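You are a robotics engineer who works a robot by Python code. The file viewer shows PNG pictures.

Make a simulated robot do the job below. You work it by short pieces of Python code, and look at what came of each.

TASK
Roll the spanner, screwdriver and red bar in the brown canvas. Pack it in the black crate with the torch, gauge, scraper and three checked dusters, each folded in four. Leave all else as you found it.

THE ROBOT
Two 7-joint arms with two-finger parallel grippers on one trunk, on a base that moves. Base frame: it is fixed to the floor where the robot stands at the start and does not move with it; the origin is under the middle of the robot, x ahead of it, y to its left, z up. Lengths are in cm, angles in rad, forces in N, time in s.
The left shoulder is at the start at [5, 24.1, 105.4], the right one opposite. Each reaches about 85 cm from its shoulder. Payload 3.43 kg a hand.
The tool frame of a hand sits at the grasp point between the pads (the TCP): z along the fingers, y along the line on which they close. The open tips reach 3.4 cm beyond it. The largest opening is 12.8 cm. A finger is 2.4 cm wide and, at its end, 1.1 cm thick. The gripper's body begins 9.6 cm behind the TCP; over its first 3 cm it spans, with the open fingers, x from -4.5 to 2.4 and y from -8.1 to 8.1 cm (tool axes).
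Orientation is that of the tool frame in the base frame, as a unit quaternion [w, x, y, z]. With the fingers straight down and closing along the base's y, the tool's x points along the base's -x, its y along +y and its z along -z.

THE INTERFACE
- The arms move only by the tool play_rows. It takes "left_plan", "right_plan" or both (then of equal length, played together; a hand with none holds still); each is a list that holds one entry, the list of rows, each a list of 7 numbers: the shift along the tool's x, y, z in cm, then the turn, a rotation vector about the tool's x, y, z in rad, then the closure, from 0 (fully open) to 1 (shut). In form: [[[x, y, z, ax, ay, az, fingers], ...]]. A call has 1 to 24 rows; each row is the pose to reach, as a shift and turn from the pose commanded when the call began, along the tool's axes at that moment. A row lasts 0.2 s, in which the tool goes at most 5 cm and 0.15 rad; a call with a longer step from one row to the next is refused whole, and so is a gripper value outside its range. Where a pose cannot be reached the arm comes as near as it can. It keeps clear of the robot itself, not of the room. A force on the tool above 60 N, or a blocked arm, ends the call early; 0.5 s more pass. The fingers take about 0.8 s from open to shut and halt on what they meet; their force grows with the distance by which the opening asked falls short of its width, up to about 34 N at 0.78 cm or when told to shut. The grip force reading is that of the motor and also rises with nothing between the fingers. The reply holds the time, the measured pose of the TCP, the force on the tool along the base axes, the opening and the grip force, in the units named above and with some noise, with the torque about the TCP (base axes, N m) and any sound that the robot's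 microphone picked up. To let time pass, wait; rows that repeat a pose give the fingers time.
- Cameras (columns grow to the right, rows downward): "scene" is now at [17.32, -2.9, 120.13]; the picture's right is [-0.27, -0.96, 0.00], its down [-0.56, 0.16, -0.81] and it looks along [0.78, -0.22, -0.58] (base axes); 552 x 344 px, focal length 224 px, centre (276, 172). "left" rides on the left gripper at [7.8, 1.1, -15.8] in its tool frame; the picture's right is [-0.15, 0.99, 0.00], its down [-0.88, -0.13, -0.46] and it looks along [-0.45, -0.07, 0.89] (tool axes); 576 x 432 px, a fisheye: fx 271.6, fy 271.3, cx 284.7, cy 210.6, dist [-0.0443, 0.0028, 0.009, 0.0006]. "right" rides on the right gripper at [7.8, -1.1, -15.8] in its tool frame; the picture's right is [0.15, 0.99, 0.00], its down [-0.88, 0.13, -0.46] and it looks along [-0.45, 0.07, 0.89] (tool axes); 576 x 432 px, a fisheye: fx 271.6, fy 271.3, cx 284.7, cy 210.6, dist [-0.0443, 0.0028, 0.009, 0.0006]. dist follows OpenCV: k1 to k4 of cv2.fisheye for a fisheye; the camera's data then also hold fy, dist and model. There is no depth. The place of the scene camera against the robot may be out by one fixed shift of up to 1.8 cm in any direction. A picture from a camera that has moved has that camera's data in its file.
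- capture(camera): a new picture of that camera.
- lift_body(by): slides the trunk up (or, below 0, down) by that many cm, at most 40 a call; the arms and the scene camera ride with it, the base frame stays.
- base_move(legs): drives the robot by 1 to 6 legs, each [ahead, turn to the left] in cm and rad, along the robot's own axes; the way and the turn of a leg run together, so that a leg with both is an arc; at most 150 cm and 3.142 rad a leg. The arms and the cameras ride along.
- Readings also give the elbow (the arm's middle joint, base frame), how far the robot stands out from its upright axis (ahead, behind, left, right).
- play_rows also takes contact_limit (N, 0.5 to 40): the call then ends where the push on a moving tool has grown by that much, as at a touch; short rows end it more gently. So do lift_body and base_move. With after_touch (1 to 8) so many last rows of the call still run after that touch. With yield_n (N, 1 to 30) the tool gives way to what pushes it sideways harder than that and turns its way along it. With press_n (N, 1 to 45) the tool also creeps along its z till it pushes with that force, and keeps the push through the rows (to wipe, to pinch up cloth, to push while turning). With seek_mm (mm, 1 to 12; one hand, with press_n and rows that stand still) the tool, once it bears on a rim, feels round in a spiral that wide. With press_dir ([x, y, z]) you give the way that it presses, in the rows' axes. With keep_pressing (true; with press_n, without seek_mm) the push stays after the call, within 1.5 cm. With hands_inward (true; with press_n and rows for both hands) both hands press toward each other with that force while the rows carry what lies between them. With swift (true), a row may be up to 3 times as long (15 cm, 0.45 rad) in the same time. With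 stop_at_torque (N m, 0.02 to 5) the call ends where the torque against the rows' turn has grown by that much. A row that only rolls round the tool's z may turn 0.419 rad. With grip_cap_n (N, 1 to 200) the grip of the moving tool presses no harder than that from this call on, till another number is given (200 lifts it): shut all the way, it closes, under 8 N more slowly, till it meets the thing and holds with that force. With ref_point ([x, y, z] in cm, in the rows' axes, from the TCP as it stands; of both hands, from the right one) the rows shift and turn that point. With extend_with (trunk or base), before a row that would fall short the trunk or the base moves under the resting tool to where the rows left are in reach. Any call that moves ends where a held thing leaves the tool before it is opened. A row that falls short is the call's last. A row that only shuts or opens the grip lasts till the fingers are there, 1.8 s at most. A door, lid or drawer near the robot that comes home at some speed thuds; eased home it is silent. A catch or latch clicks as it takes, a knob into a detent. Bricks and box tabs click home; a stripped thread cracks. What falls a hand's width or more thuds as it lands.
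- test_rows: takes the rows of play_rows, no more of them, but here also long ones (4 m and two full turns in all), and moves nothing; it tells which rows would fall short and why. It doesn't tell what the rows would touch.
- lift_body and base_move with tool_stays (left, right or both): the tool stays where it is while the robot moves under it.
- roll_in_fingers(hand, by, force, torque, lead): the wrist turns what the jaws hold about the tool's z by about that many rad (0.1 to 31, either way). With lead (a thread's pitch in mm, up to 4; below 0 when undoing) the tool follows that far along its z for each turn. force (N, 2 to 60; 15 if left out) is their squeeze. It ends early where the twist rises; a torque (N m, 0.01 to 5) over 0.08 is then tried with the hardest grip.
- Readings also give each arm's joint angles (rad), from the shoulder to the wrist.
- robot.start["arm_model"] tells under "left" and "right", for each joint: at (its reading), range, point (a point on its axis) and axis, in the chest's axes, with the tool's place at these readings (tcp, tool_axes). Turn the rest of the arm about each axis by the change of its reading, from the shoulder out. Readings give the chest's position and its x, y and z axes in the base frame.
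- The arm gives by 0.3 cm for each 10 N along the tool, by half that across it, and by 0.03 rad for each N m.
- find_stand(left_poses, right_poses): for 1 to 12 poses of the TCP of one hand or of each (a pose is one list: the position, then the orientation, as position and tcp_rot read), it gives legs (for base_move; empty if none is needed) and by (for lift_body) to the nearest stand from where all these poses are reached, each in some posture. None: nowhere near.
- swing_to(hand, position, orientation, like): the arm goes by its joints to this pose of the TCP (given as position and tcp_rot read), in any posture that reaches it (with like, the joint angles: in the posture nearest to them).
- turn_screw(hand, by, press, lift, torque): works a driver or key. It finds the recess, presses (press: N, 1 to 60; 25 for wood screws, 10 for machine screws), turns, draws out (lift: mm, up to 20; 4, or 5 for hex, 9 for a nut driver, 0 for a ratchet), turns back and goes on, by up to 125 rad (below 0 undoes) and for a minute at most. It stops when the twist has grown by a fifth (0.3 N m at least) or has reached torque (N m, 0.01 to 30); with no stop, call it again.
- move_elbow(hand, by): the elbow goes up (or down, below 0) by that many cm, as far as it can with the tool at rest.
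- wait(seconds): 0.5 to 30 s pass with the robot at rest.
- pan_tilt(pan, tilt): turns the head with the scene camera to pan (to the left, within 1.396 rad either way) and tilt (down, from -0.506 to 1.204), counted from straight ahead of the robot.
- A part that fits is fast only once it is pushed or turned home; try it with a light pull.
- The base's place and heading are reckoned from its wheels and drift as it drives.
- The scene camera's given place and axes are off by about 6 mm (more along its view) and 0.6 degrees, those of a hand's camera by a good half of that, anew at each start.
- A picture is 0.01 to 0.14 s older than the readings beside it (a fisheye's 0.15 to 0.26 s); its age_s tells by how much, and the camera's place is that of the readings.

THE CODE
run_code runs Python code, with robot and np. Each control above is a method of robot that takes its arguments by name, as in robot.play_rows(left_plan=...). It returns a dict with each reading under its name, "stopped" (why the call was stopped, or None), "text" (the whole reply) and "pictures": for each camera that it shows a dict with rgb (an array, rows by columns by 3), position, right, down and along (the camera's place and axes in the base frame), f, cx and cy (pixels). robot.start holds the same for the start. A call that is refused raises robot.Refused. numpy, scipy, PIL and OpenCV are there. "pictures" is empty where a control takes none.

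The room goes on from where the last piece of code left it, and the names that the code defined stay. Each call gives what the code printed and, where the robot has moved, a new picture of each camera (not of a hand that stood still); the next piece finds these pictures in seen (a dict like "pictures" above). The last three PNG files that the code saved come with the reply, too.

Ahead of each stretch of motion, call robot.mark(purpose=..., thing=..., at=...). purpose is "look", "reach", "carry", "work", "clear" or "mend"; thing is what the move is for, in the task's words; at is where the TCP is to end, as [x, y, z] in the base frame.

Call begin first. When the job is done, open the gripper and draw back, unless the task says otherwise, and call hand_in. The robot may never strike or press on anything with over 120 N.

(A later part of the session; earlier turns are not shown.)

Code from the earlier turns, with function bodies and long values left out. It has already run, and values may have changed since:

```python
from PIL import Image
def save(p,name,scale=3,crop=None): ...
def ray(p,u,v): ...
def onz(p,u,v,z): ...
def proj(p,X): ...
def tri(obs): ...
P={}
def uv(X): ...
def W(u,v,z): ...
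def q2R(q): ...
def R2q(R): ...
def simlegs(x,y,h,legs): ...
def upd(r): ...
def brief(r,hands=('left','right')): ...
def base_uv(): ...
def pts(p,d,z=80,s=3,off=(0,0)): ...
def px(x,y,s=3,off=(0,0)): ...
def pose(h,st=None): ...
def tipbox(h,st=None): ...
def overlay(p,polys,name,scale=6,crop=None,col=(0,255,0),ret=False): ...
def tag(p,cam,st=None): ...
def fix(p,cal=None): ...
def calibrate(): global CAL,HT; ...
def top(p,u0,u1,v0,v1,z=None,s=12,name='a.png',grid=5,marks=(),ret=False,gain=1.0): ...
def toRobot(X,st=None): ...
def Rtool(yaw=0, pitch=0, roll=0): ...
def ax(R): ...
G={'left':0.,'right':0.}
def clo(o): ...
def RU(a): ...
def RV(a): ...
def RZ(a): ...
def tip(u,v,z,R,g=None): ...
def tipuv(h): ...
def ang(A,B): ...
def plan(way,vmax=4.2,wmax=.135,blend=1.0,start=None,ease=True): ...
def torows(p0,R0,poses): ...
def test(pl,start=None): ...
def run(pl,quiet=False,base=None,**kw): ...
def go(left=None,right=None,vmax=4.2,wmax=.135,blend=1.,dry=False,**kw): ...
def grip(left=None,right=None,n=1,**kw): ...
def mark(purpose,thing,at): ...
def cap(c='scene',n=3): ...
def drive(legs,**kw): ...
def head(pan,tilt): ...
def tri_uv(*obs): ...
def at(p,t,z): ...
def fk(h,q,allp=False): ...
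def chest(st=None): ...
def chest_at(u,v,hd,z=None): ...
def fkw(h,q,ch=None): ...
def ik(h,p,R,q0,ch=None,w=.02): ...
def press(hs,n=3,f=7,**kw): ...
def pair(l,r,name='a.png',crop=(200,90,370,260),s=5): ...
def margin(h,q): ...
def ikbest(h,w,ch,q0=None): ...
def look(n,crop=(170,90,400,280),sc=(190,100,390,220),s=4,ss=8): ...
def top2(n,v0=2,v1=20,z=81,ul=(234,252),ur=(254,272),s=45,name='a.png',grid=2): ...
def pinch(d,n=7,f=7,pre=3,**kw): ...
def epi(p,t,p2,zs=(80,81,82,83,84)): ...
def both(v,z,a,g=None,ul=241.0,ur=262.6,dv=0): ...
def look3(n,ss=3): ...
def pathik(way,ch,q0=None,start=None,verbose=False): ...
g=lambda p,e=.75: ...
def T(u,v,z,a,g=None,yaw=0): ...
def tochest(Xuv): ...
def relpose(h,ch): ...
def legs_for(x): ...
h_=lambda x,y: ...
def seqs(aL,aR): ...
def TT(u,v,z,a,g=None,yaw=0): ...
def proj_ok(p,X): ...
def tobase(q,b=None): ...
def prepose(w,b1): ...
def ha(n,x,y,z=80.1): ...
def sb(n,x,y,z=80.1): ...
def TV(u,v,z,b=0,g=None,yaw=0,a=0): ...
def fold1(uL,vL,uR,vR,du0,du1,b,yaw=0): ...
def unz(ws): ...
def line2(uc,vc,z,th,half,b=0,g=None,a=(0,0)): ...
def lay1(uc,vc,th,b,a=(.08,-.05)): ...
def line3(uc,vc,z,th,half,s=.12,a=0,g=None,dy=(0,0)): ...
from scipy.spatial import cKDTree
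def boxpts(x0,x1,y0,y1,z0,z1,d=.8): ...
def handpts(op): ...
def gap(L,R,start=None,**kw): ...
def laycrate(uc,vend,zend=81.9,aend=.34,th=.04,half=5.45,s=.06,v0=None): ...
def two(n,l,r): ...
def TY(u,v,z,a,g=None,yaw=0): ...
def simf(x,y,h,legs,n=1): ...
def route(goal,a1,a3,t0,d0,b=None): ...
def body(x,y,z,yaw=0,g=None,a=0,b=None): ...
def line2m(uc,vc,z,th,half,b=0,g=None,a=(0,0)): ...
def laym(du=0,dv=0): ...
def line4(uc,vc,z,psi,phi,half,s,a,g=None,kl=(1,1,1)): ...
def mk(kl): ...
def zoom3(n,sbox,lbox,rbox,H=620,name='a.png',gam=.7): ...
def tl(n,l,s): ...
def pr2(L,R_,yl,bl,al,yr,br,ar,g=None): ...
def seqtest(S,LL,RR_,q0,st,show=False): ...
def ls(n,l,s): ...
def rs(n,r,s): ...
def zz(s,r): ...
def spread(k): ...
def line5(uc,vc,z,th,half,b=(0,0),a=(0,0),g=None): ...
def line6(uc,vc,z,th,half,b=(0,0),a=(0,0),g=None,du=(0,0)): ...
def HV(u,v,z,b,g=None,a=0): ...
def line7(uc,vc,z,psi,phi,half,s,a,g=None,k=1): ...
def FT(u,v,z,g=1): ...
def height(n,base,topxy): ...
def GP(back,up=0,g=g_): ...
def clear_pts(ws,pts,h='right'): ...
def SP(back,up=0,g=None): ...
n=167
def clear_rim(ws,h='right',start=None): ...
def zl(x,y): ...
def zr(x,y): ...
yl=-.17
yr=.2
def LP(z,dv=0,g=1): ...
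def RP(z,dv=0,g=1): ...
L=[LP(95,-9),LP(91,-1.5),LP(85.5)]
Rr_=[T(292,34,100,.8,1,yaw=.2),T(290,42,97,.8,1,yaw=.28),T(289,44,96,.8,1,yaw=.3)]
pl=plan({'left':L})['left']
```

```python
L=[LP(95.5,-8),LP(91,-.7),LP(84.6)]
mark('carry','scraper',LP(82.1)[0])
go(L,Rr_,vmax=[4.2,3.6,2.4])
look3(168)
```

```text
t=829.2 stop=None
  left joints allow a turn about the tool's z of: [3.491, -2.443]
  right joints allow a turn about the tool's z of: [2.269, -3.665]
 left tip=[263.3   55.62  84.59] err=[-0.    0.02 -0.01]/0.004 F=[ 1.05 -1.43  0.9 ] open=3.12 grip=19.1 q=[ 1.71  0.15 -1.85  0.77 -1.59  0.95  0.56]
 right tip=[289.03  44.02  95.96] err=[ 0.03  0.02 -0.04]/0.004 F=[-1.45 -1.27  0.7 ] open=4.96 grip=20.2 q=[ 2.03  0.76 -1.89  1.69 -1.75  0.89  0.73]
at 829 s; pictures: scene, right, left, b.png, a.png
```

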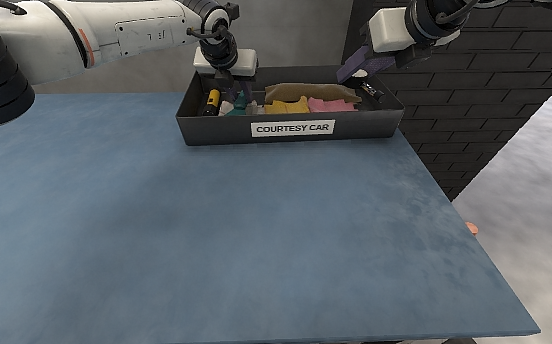

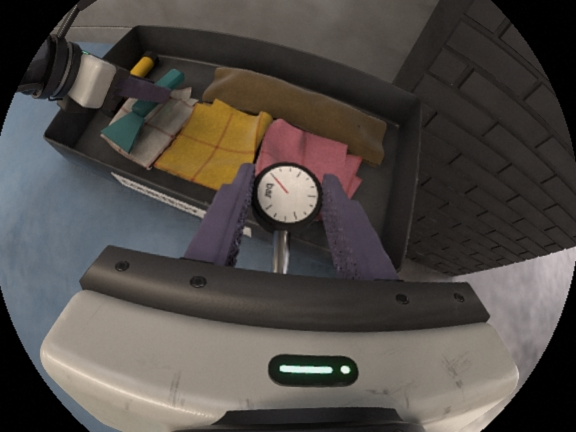

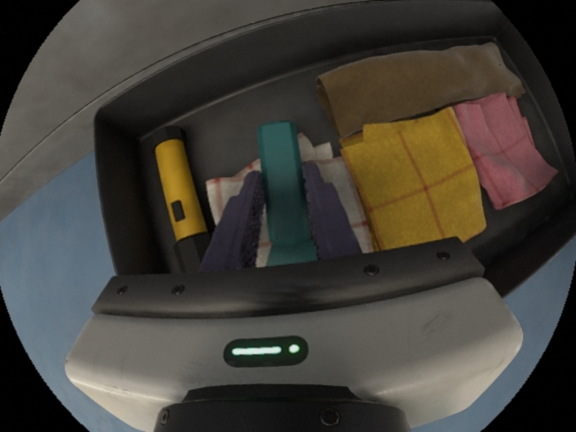

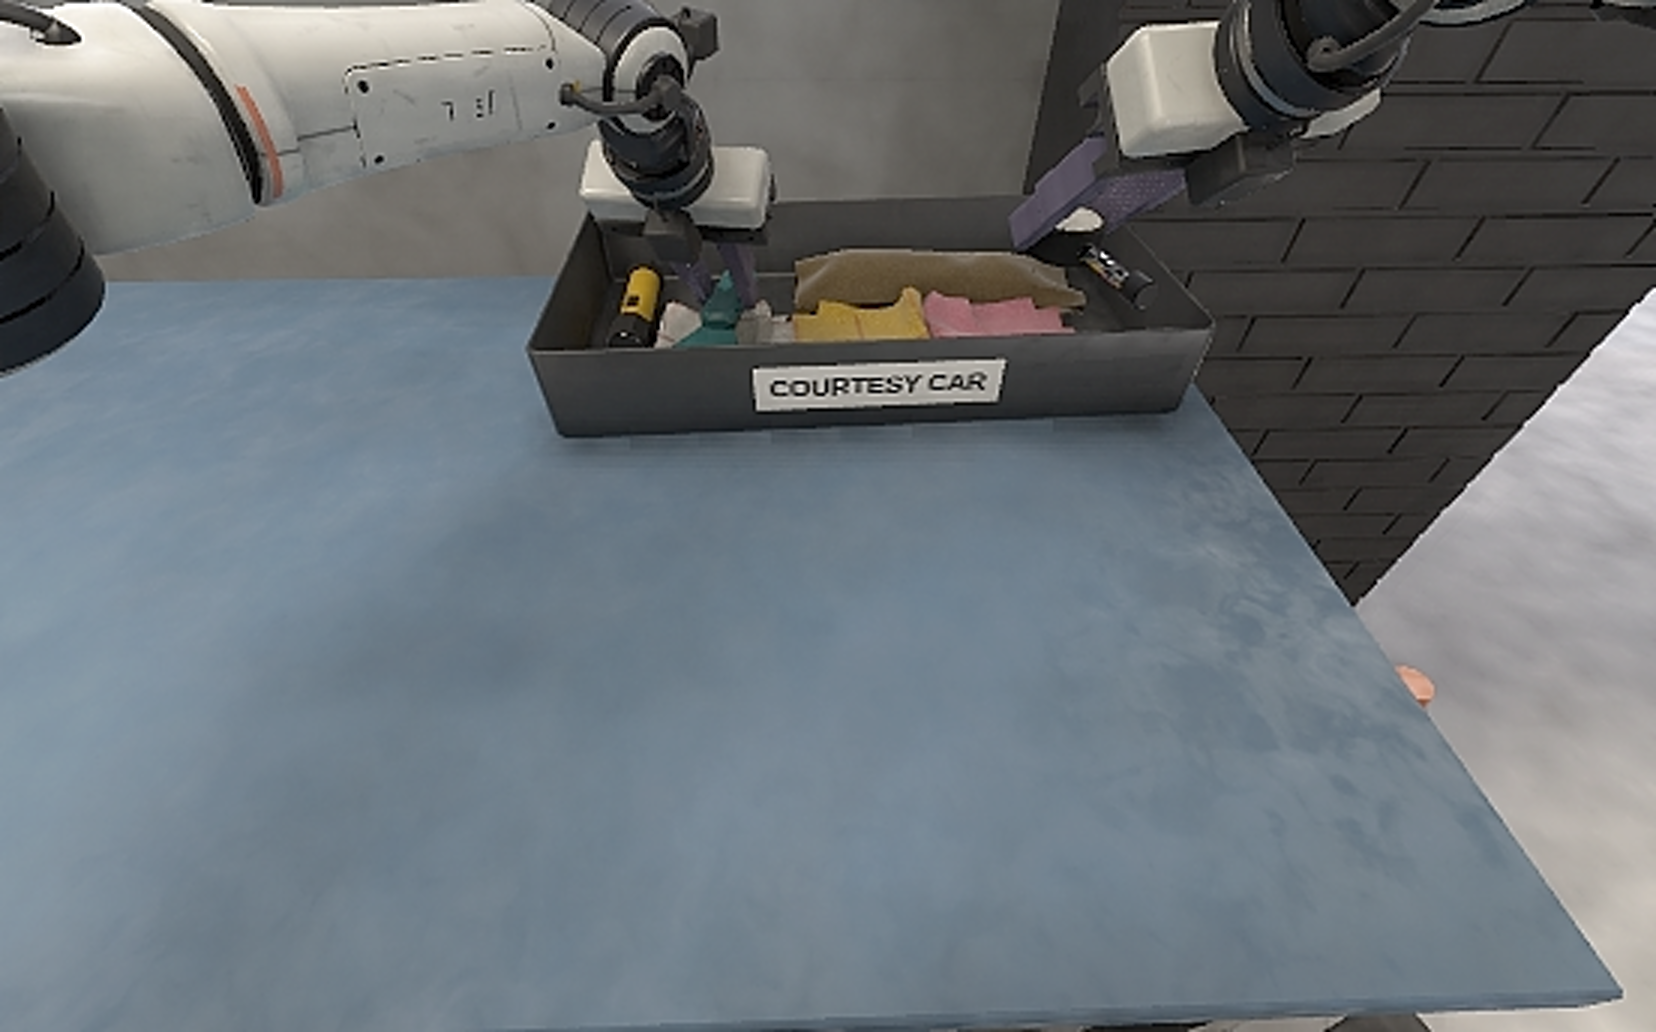

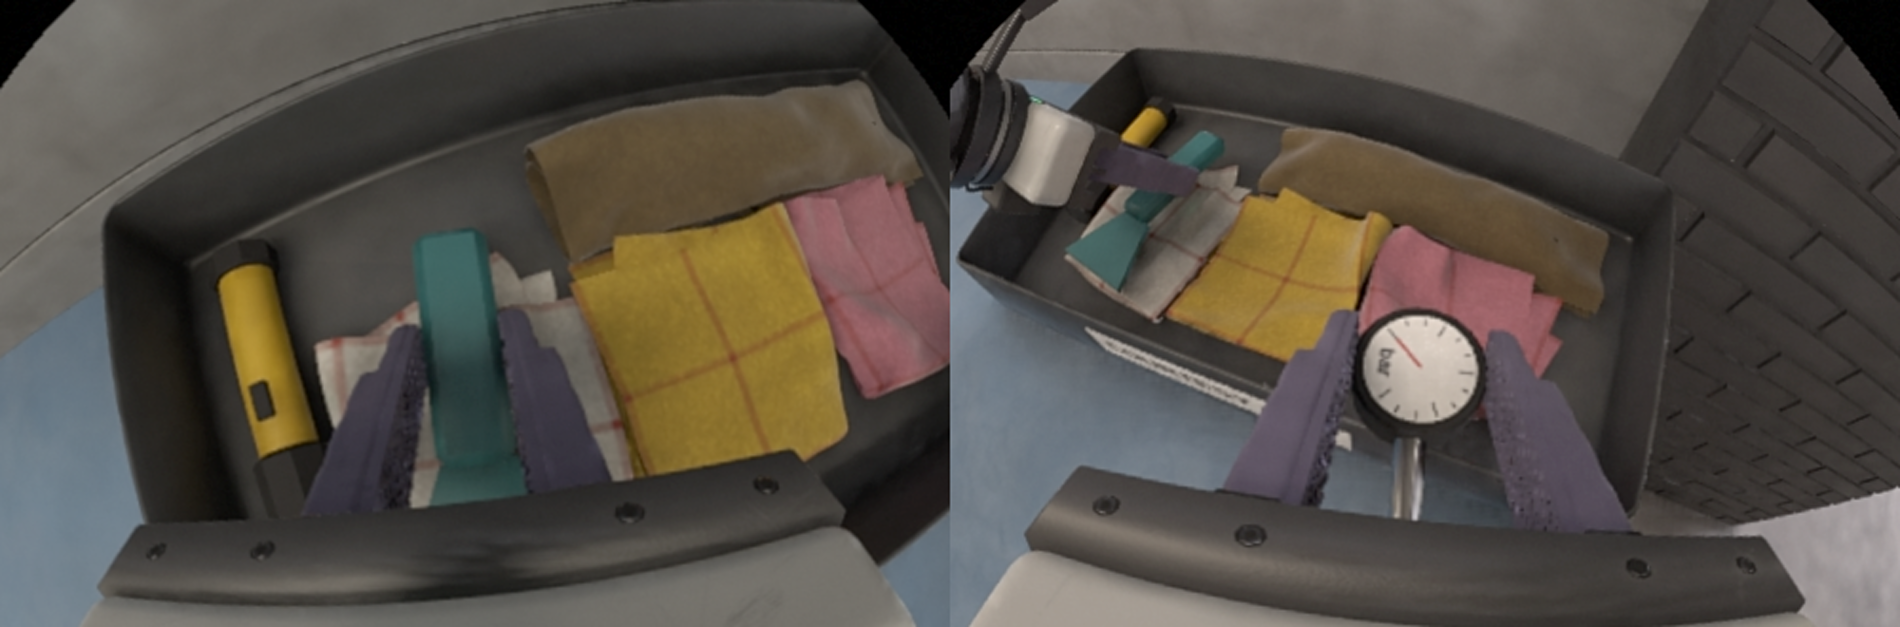

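```python
n=168
print('yellow cross',two(n,(733,358),(1286,280)),'white cross',two(n,(616,425),(1203,258)))
print('stem end',sb(n,1143,294,96.0),sb(n,1143,294,95.5),'head',sb(n,1078,218,97.3))
r=go(left=[LP(82.1)],vmax=.5,contact_limit=6)
mark('clear','scraper',LP(95,-8)[0])
grip(left=1-4.6/12.8)
look3(169);zoom3(169,None,(140,80,420,290),(70,40,260,190),H=650)
```

```text
yellow cross (array([276.42,  51.88,  80.6 ]), array([0.11, 0.11])) white cross (array([269.15,  50.73,  81.07]), array([0.02, 0.02]))
stem end [291.76  33.86  96.  ] [292.26  34.82  95.5 ] head [289.65  42.02  97.3 ]
t=831.2 stop=None
  left joints allow a turn about the tool's z of: [3.491, -2.443]
 left tip=[263.26  55.6   82.14] err=[-0.04  0.    0.04]/0.009 F=[-0.37 -0.45  1.2 ] open=3.12 grip=19.5 q=[ 1.67  0.15 -1.87  0.78 -1.61  0.92  0.56]
t=836.3 stop=None
  left_mean force: [-1.06, -0.38, 0.99]
  right_mean force: [-1.83, -0.01, 0.43]
  left joints allow a turn about the tool's z of: [3.491, -2.443]
 left tip=[263.26  55.6   82.15] err=[0. 0. 0.]/0.003 F=[-0.9  -0.75  0.9 ] open=4.64 grip=0.0 q=[ 1.67  0.15 -1.87  0.78 -1.61  0.92  0.56]
at 836 s; pictures: scene, left, b.png, a.png
```

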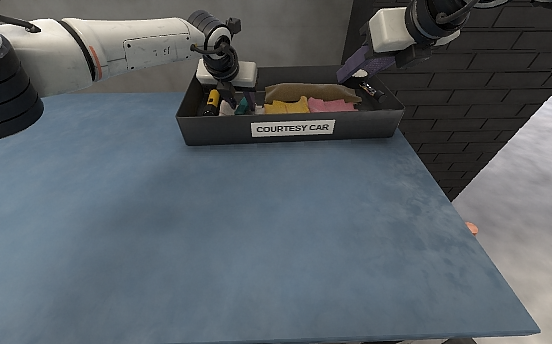

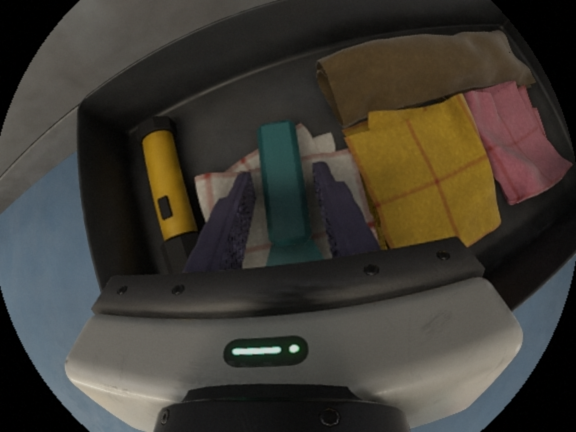

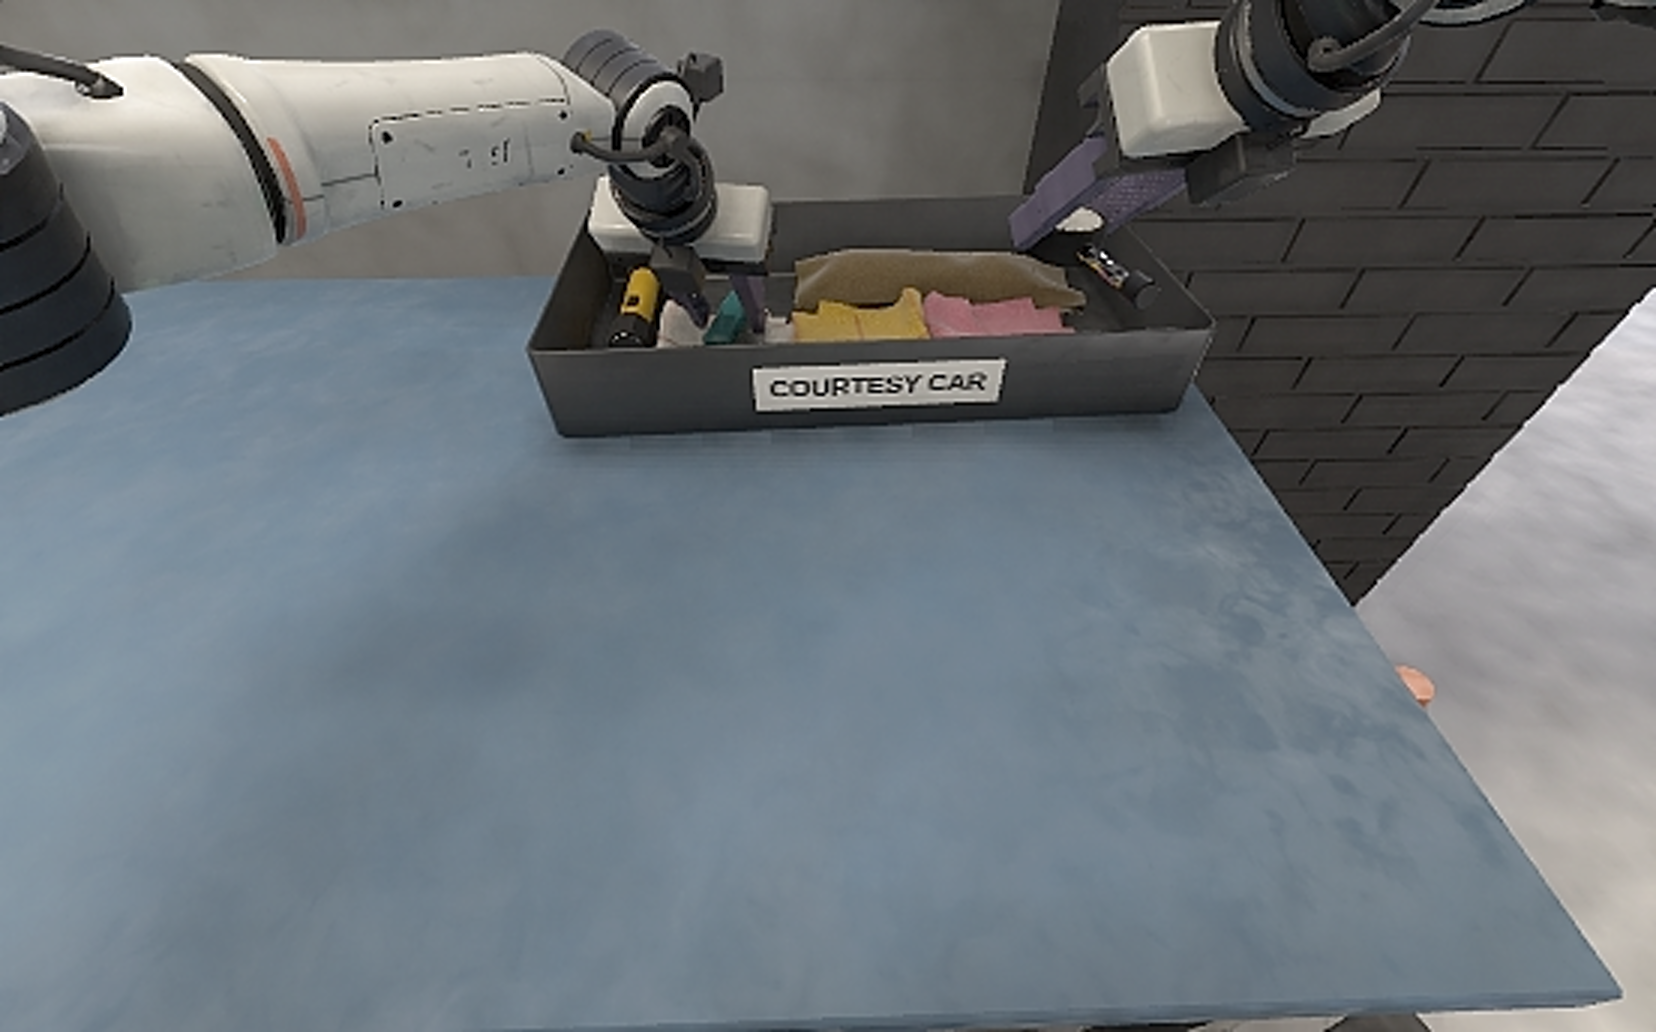

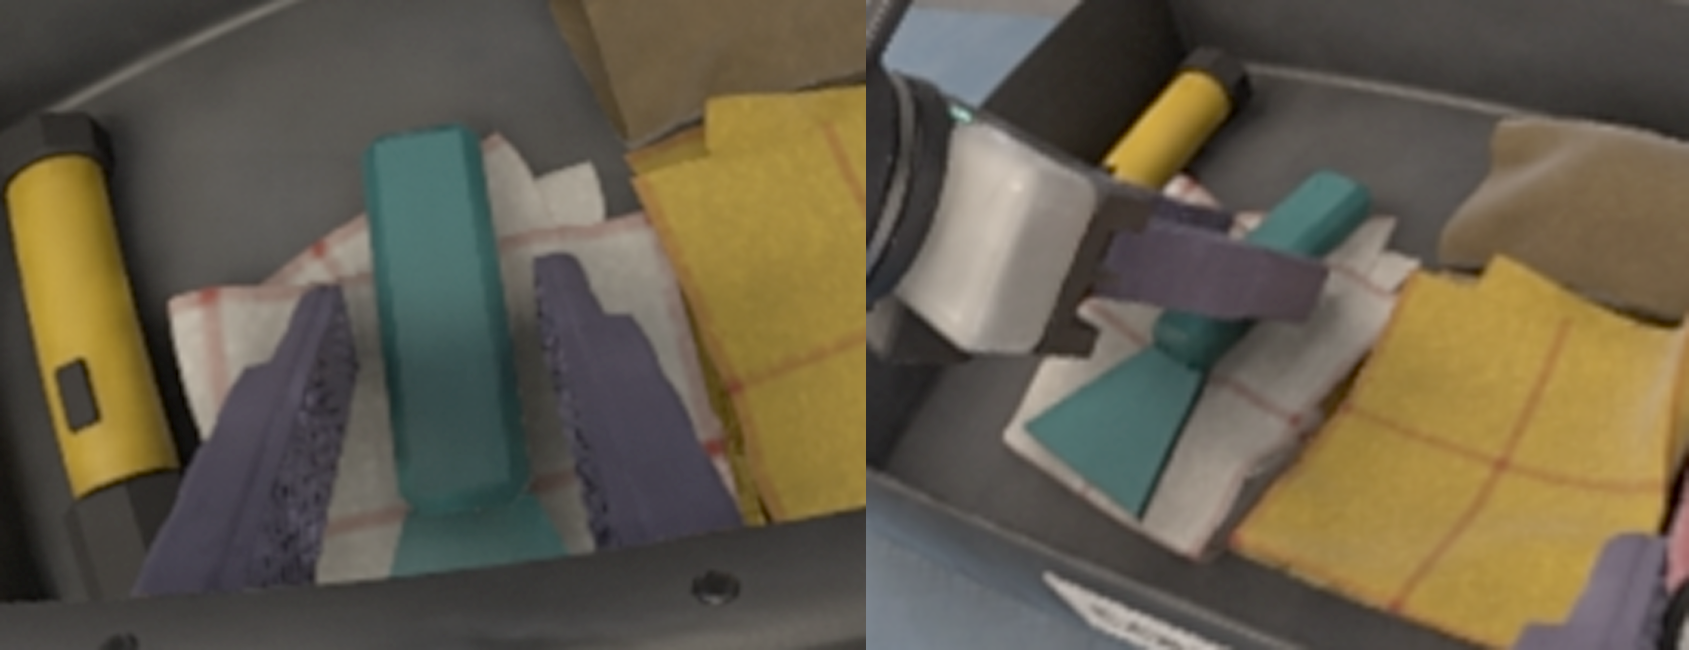

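```python
gl=G['left'];yr=.2
def RP(z,dv=0,g=1): return T(275.3+dv*-np.sin(yr),55.6+dv*np.cos(yr),z,.72,g,yaw=yr)
L=[LP(87.5,-1,gl),T(255,46,97,.6,gl,yaw=-.2),T(249,41,99,.6,gl,yaw=-.25),None]
Rr_=[T(287.5,45.5,95.7,.79,1,yaw=.29),T(281.5,51.5,94,.75,1,yaw=.24),RP(90.5,-.5),RP(84.6)]
print(go(L,Rr_,dry=True)['text']);print(gap(L,Rr_));print(clear_rim(L[:3],'left'),clear_rim(Rr_+[RP(82.1)]))
pl=plan({'left':L,'right':Rr_})['right'];print([tuple(np.round(uv(p+3.4*R[:,2]),1).tolist()) for p,R,g in pl])
```

```text
10 rows; every row is in reach
every row is in reach
[18.9 17.2 16.5 16.2 16.6 17.6 18.6 18.7 18.8 18.8]
[ 5.1  7.7  7.8  6.7  6.9  8.   9.1  9.8 10.2] [6.9 7.5 8.7 9.5 9.7 7.8 4.8 2.5 1.9]
[(288.4, 44.6, 95.9), (287.1, 45.9, 95.6), (285.6, 47.4, 95.2), (284.0, 49.0, 94.7), (282.3, 50.6, 94.2), (280.1, 52.3, 93.1), (277.3, 54.0, 91.4), (275.6, 55.1, 88.6), (275.3, 55.5, 85.8), (275.3, 55.6, 84.6)]
at 836 s; pictures: scene
```

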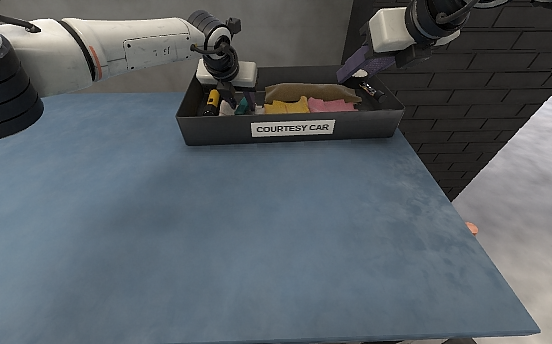

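```python
mark('carry','gauge',RP(82.1)[0])
go(L,Rr_,vmax=[2.6,3.8,3.6,2.4])
look3(170)
```

```text
t=840.0 stop=None
  left joints allow a turn about the tool's z of: [3.491, -2.443]
  right joints allow a turn about the tool's z of: [2.269, -3.665]
 left tip=[249.    41.    98.99] err=[-0.01  0.01 -0.01]/0.006 F=[ 1.66 -1.95  2.2 ] open=4.64 grip=0.1 q=[ 2.13  0.84 -1.84  1.61 -1.5   1.19  0.56]
 right tip=[275.23  55.52  84.62] err=[-0.07 -0.07  0.02]/0.008 F=[-2.6  -2.22  0.4 ] open=4.96 grip=20.1 q=[ 1.7   0.07 -1.9   0.83 -1.7   0.82  0.68]
at 840 s; pictures: scene, right, left, b.png, a.png
```

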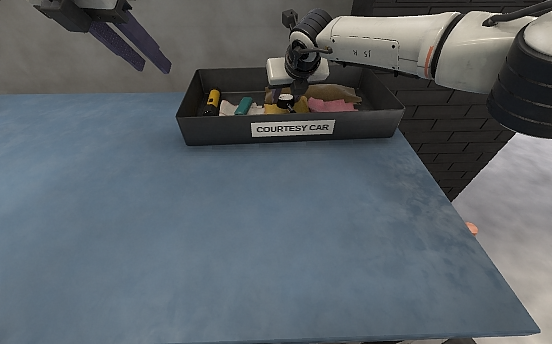

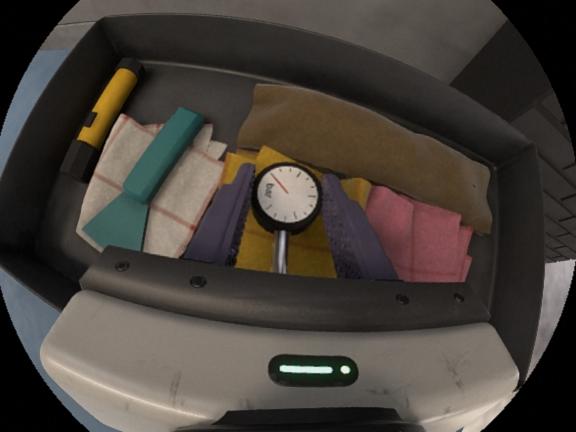

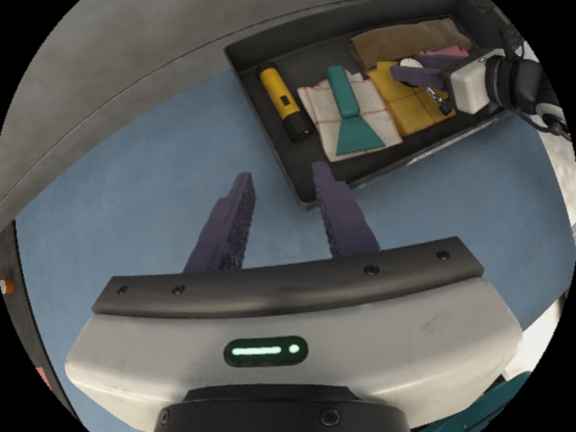

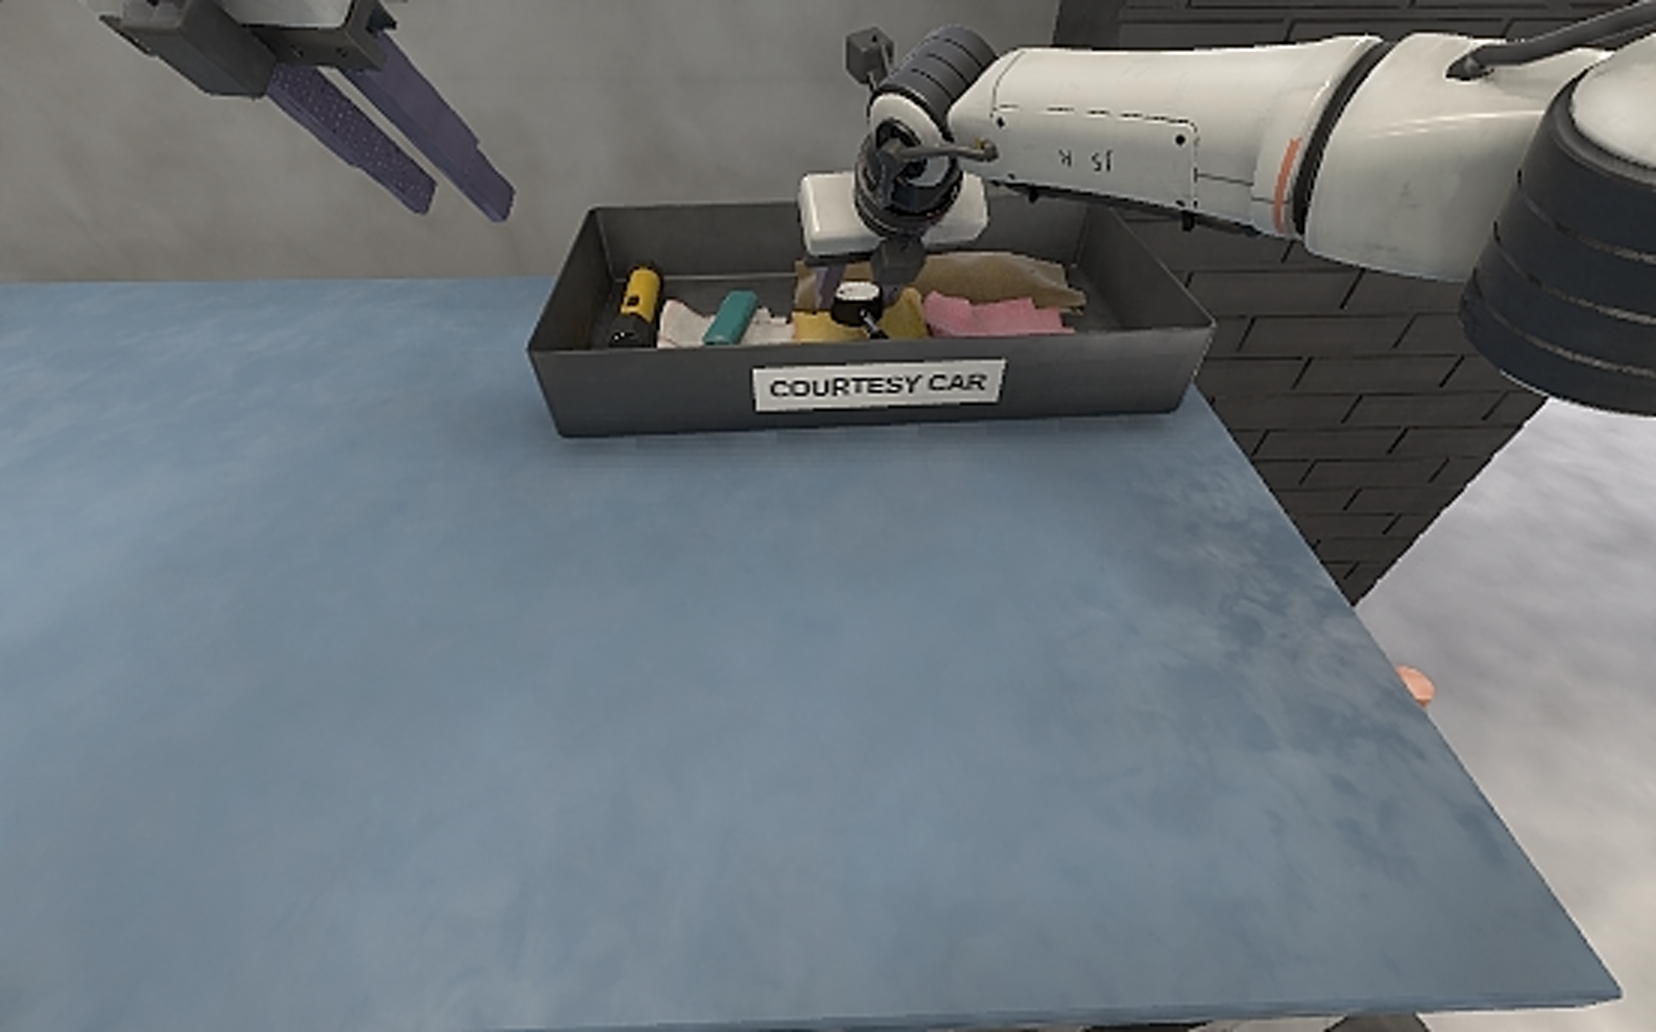

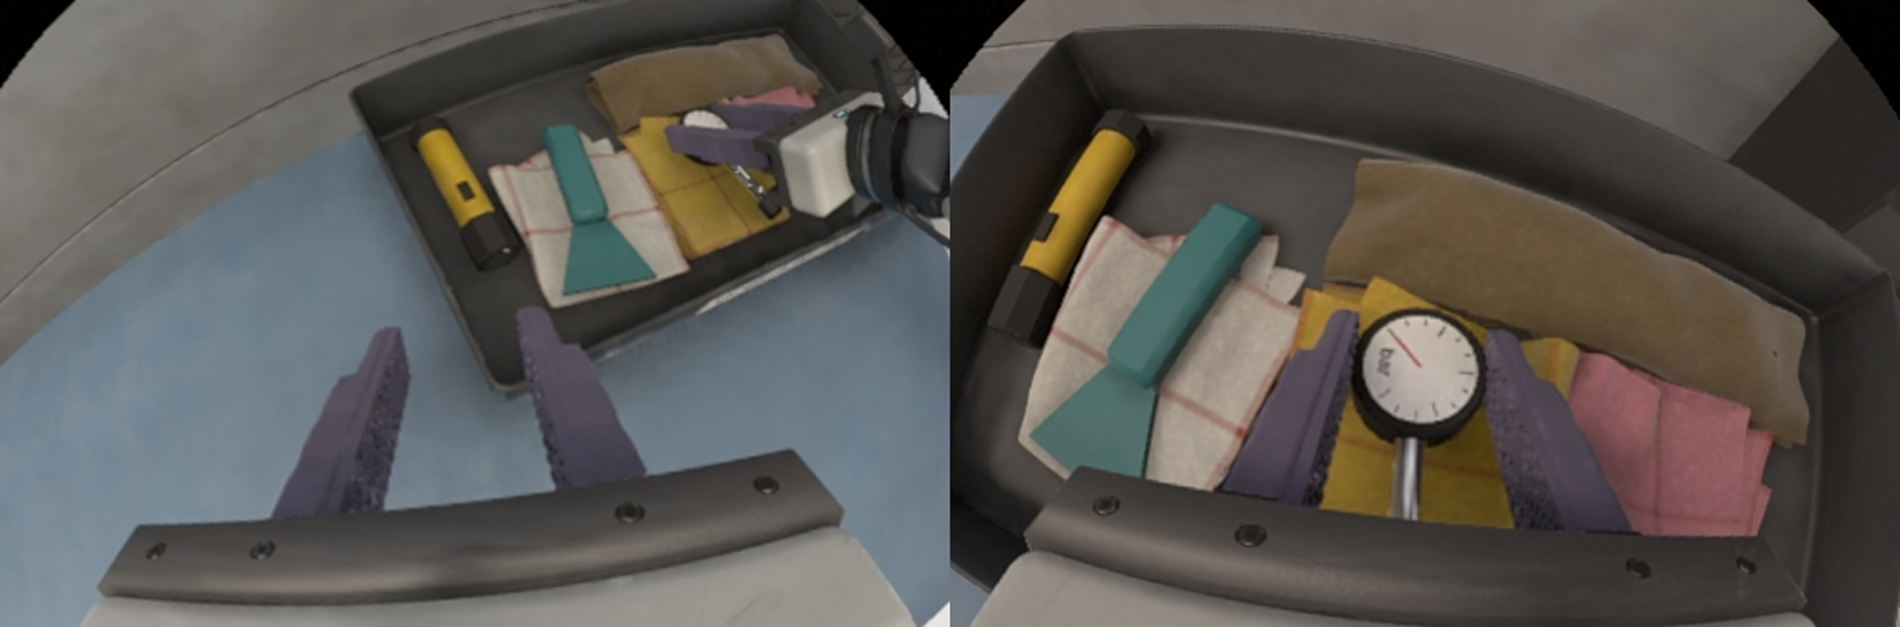

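```python
r=go(right=[RP(82.15,.2)],vmax=.5,contact_limit=6)
if not r['stopped']:
    mark('clear','gauge',T(291,42,99,.7,None,yaw=.25)[0])
    grip(right=1-6.4/12.8)
look3(171);zoom3(171,None,(300,10,500,160),(140,80,420,290),H=650)
```

```text
t=841.8 stop=None
  right joints allow a turn about the tool's z of: [2.269, -3.665]
 right tip=[275.26  55.84  82.27] err=[0.01 0.04 0.12]/0.005 F=[-1.41 -1.68  0.9 ] open=4.96 grip=20.4 q=[ 1.66  0.05 -1.91  0.8  -1.71  0.78  0.7 ]
t=842.8 stop=None
  left_mean force: [0.96, -2.39, 2.31]
  right_mean force: [-2.02, -0.91, 1.33]
  right joints allow a turn about the tool's z of: [2.269, -3.665]
 right tip=[275.28  55.83  82.13] err=[ 0.01 -0.01 -0.14]/0.000 F=[-1.84 -1.09  1.2 ] open=6.36 grip=0.1 q=[ 1.66  0.06 -1.91  0.8  -1.72  0.78  0.7 ]
at 843 s; pictures: scene, right, b.png, a.png
```

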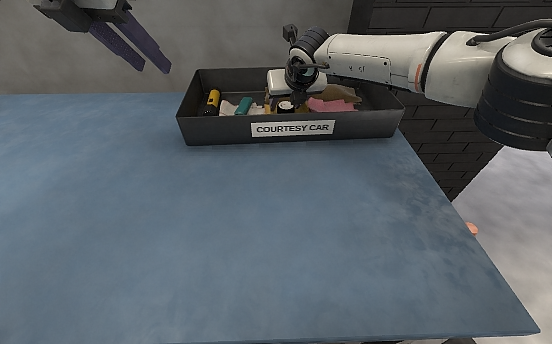

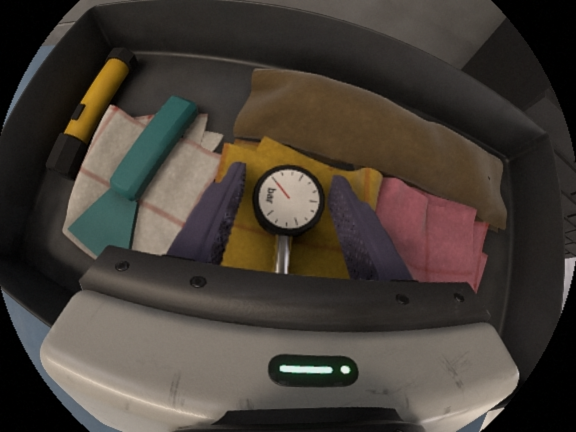

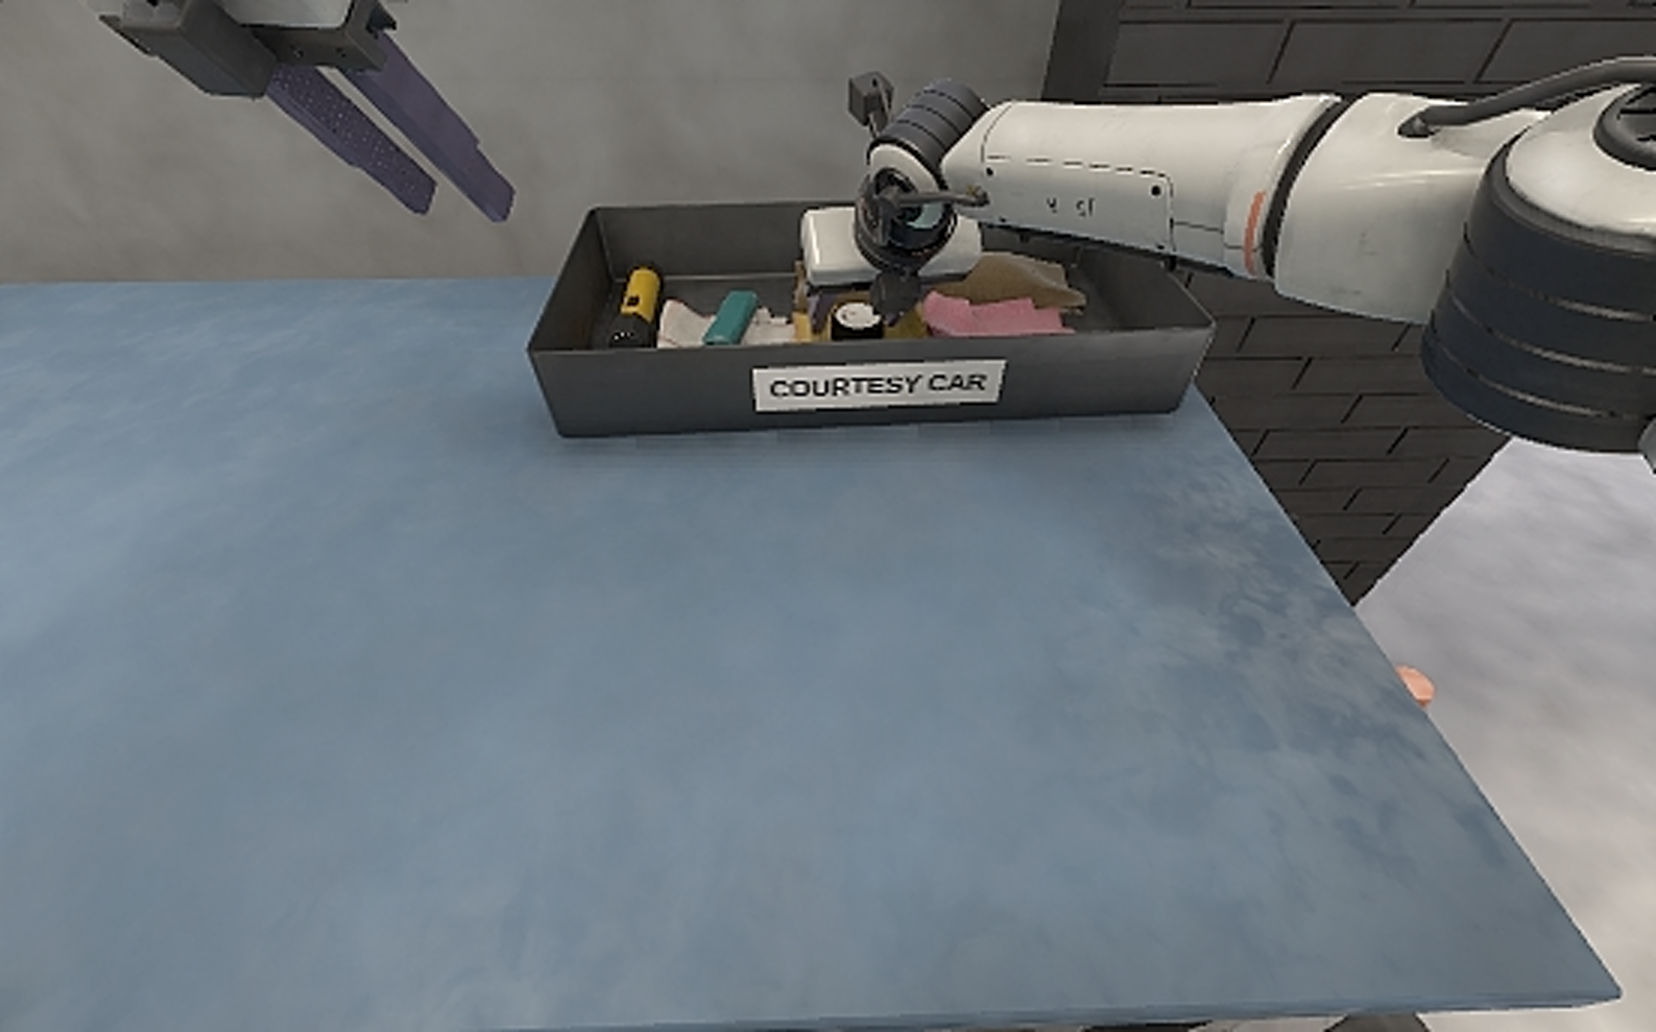

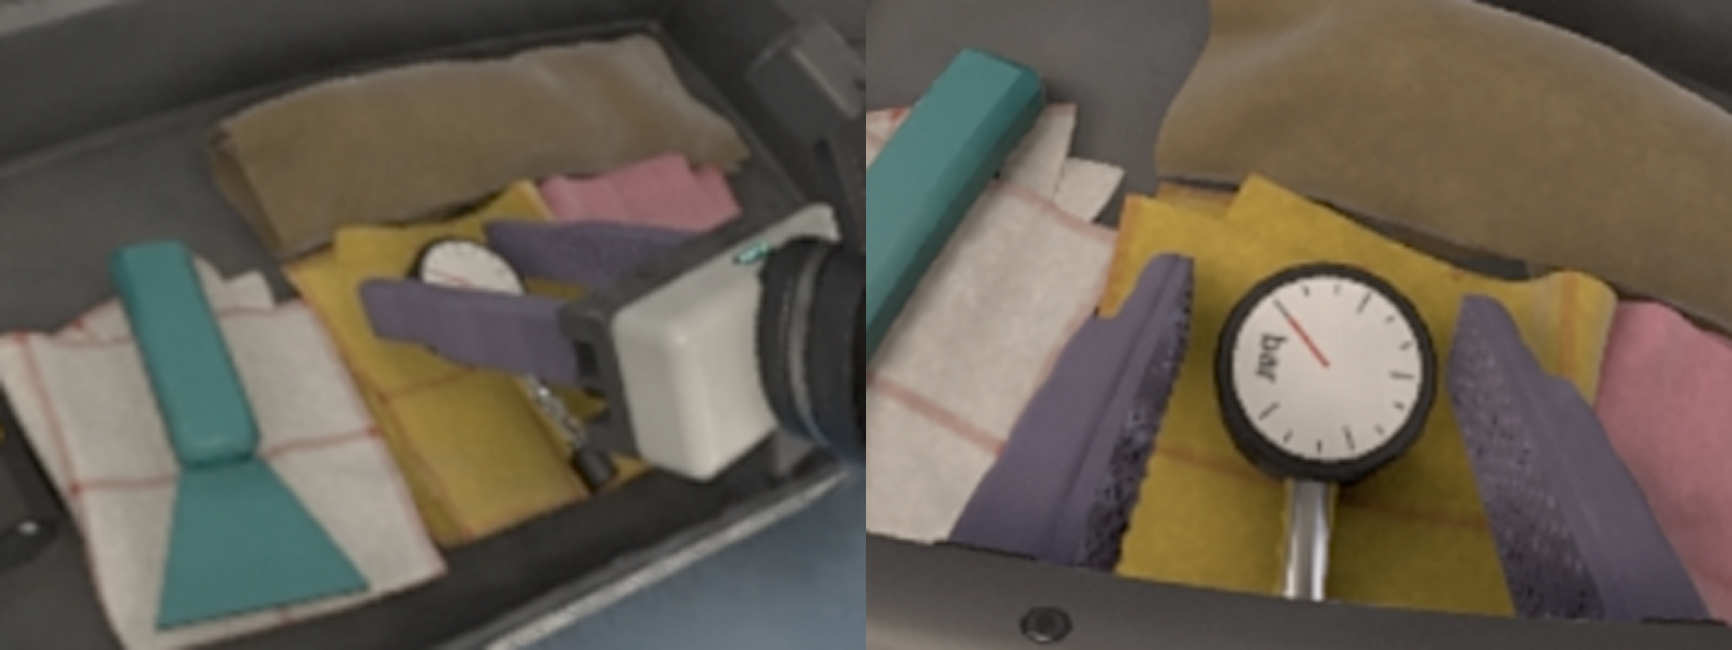

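```python
gr=G['right']
ws=[RP(88,-.3,gr),T(281,48,97,.68,gr,yaw=.2),T(288,41,100,.6,gr,yaw=.2)]
print(clear_rim(ws),gap([None]*3,ws),go(right=ws,dry=True)['text'])
mark('clear','gauge',ws[-1][0])
go(right=ws,vmax=[2.4,4,4])
look3(172)
zoom3(172,None,(210,0,500,190),None,H=900,name='a.png',gam=.75)
zoom3(172,None,None,(60,30,420,270),H=1000,name='c.png',gam=.75)
```

```text
9 rows; every row is in reach
[ 3.4  6.5  8.4  8.6  8.7  9.1  9.9 10.8 11.2] [18.9 19.1 20.1 21.3 22.5 24.2 26.3 28.1 28.9] every row is in reach
t=845.7 stop=None
  right joints allow a turn about the tool's z of: [2.269, -3.665]
 right tip=[287.89  40.89 100.09] err=[-0.13 -0.12  0.08]/0.008 F=[-1.94  0.36  0.8 ] open=6.36 grip=0.1 q=[ 2.13  0.62 -1.83  1.55 -1.51  1.2   0.73]
at 846 s; pictures: scene, right, b.png, a.png, c.png
```

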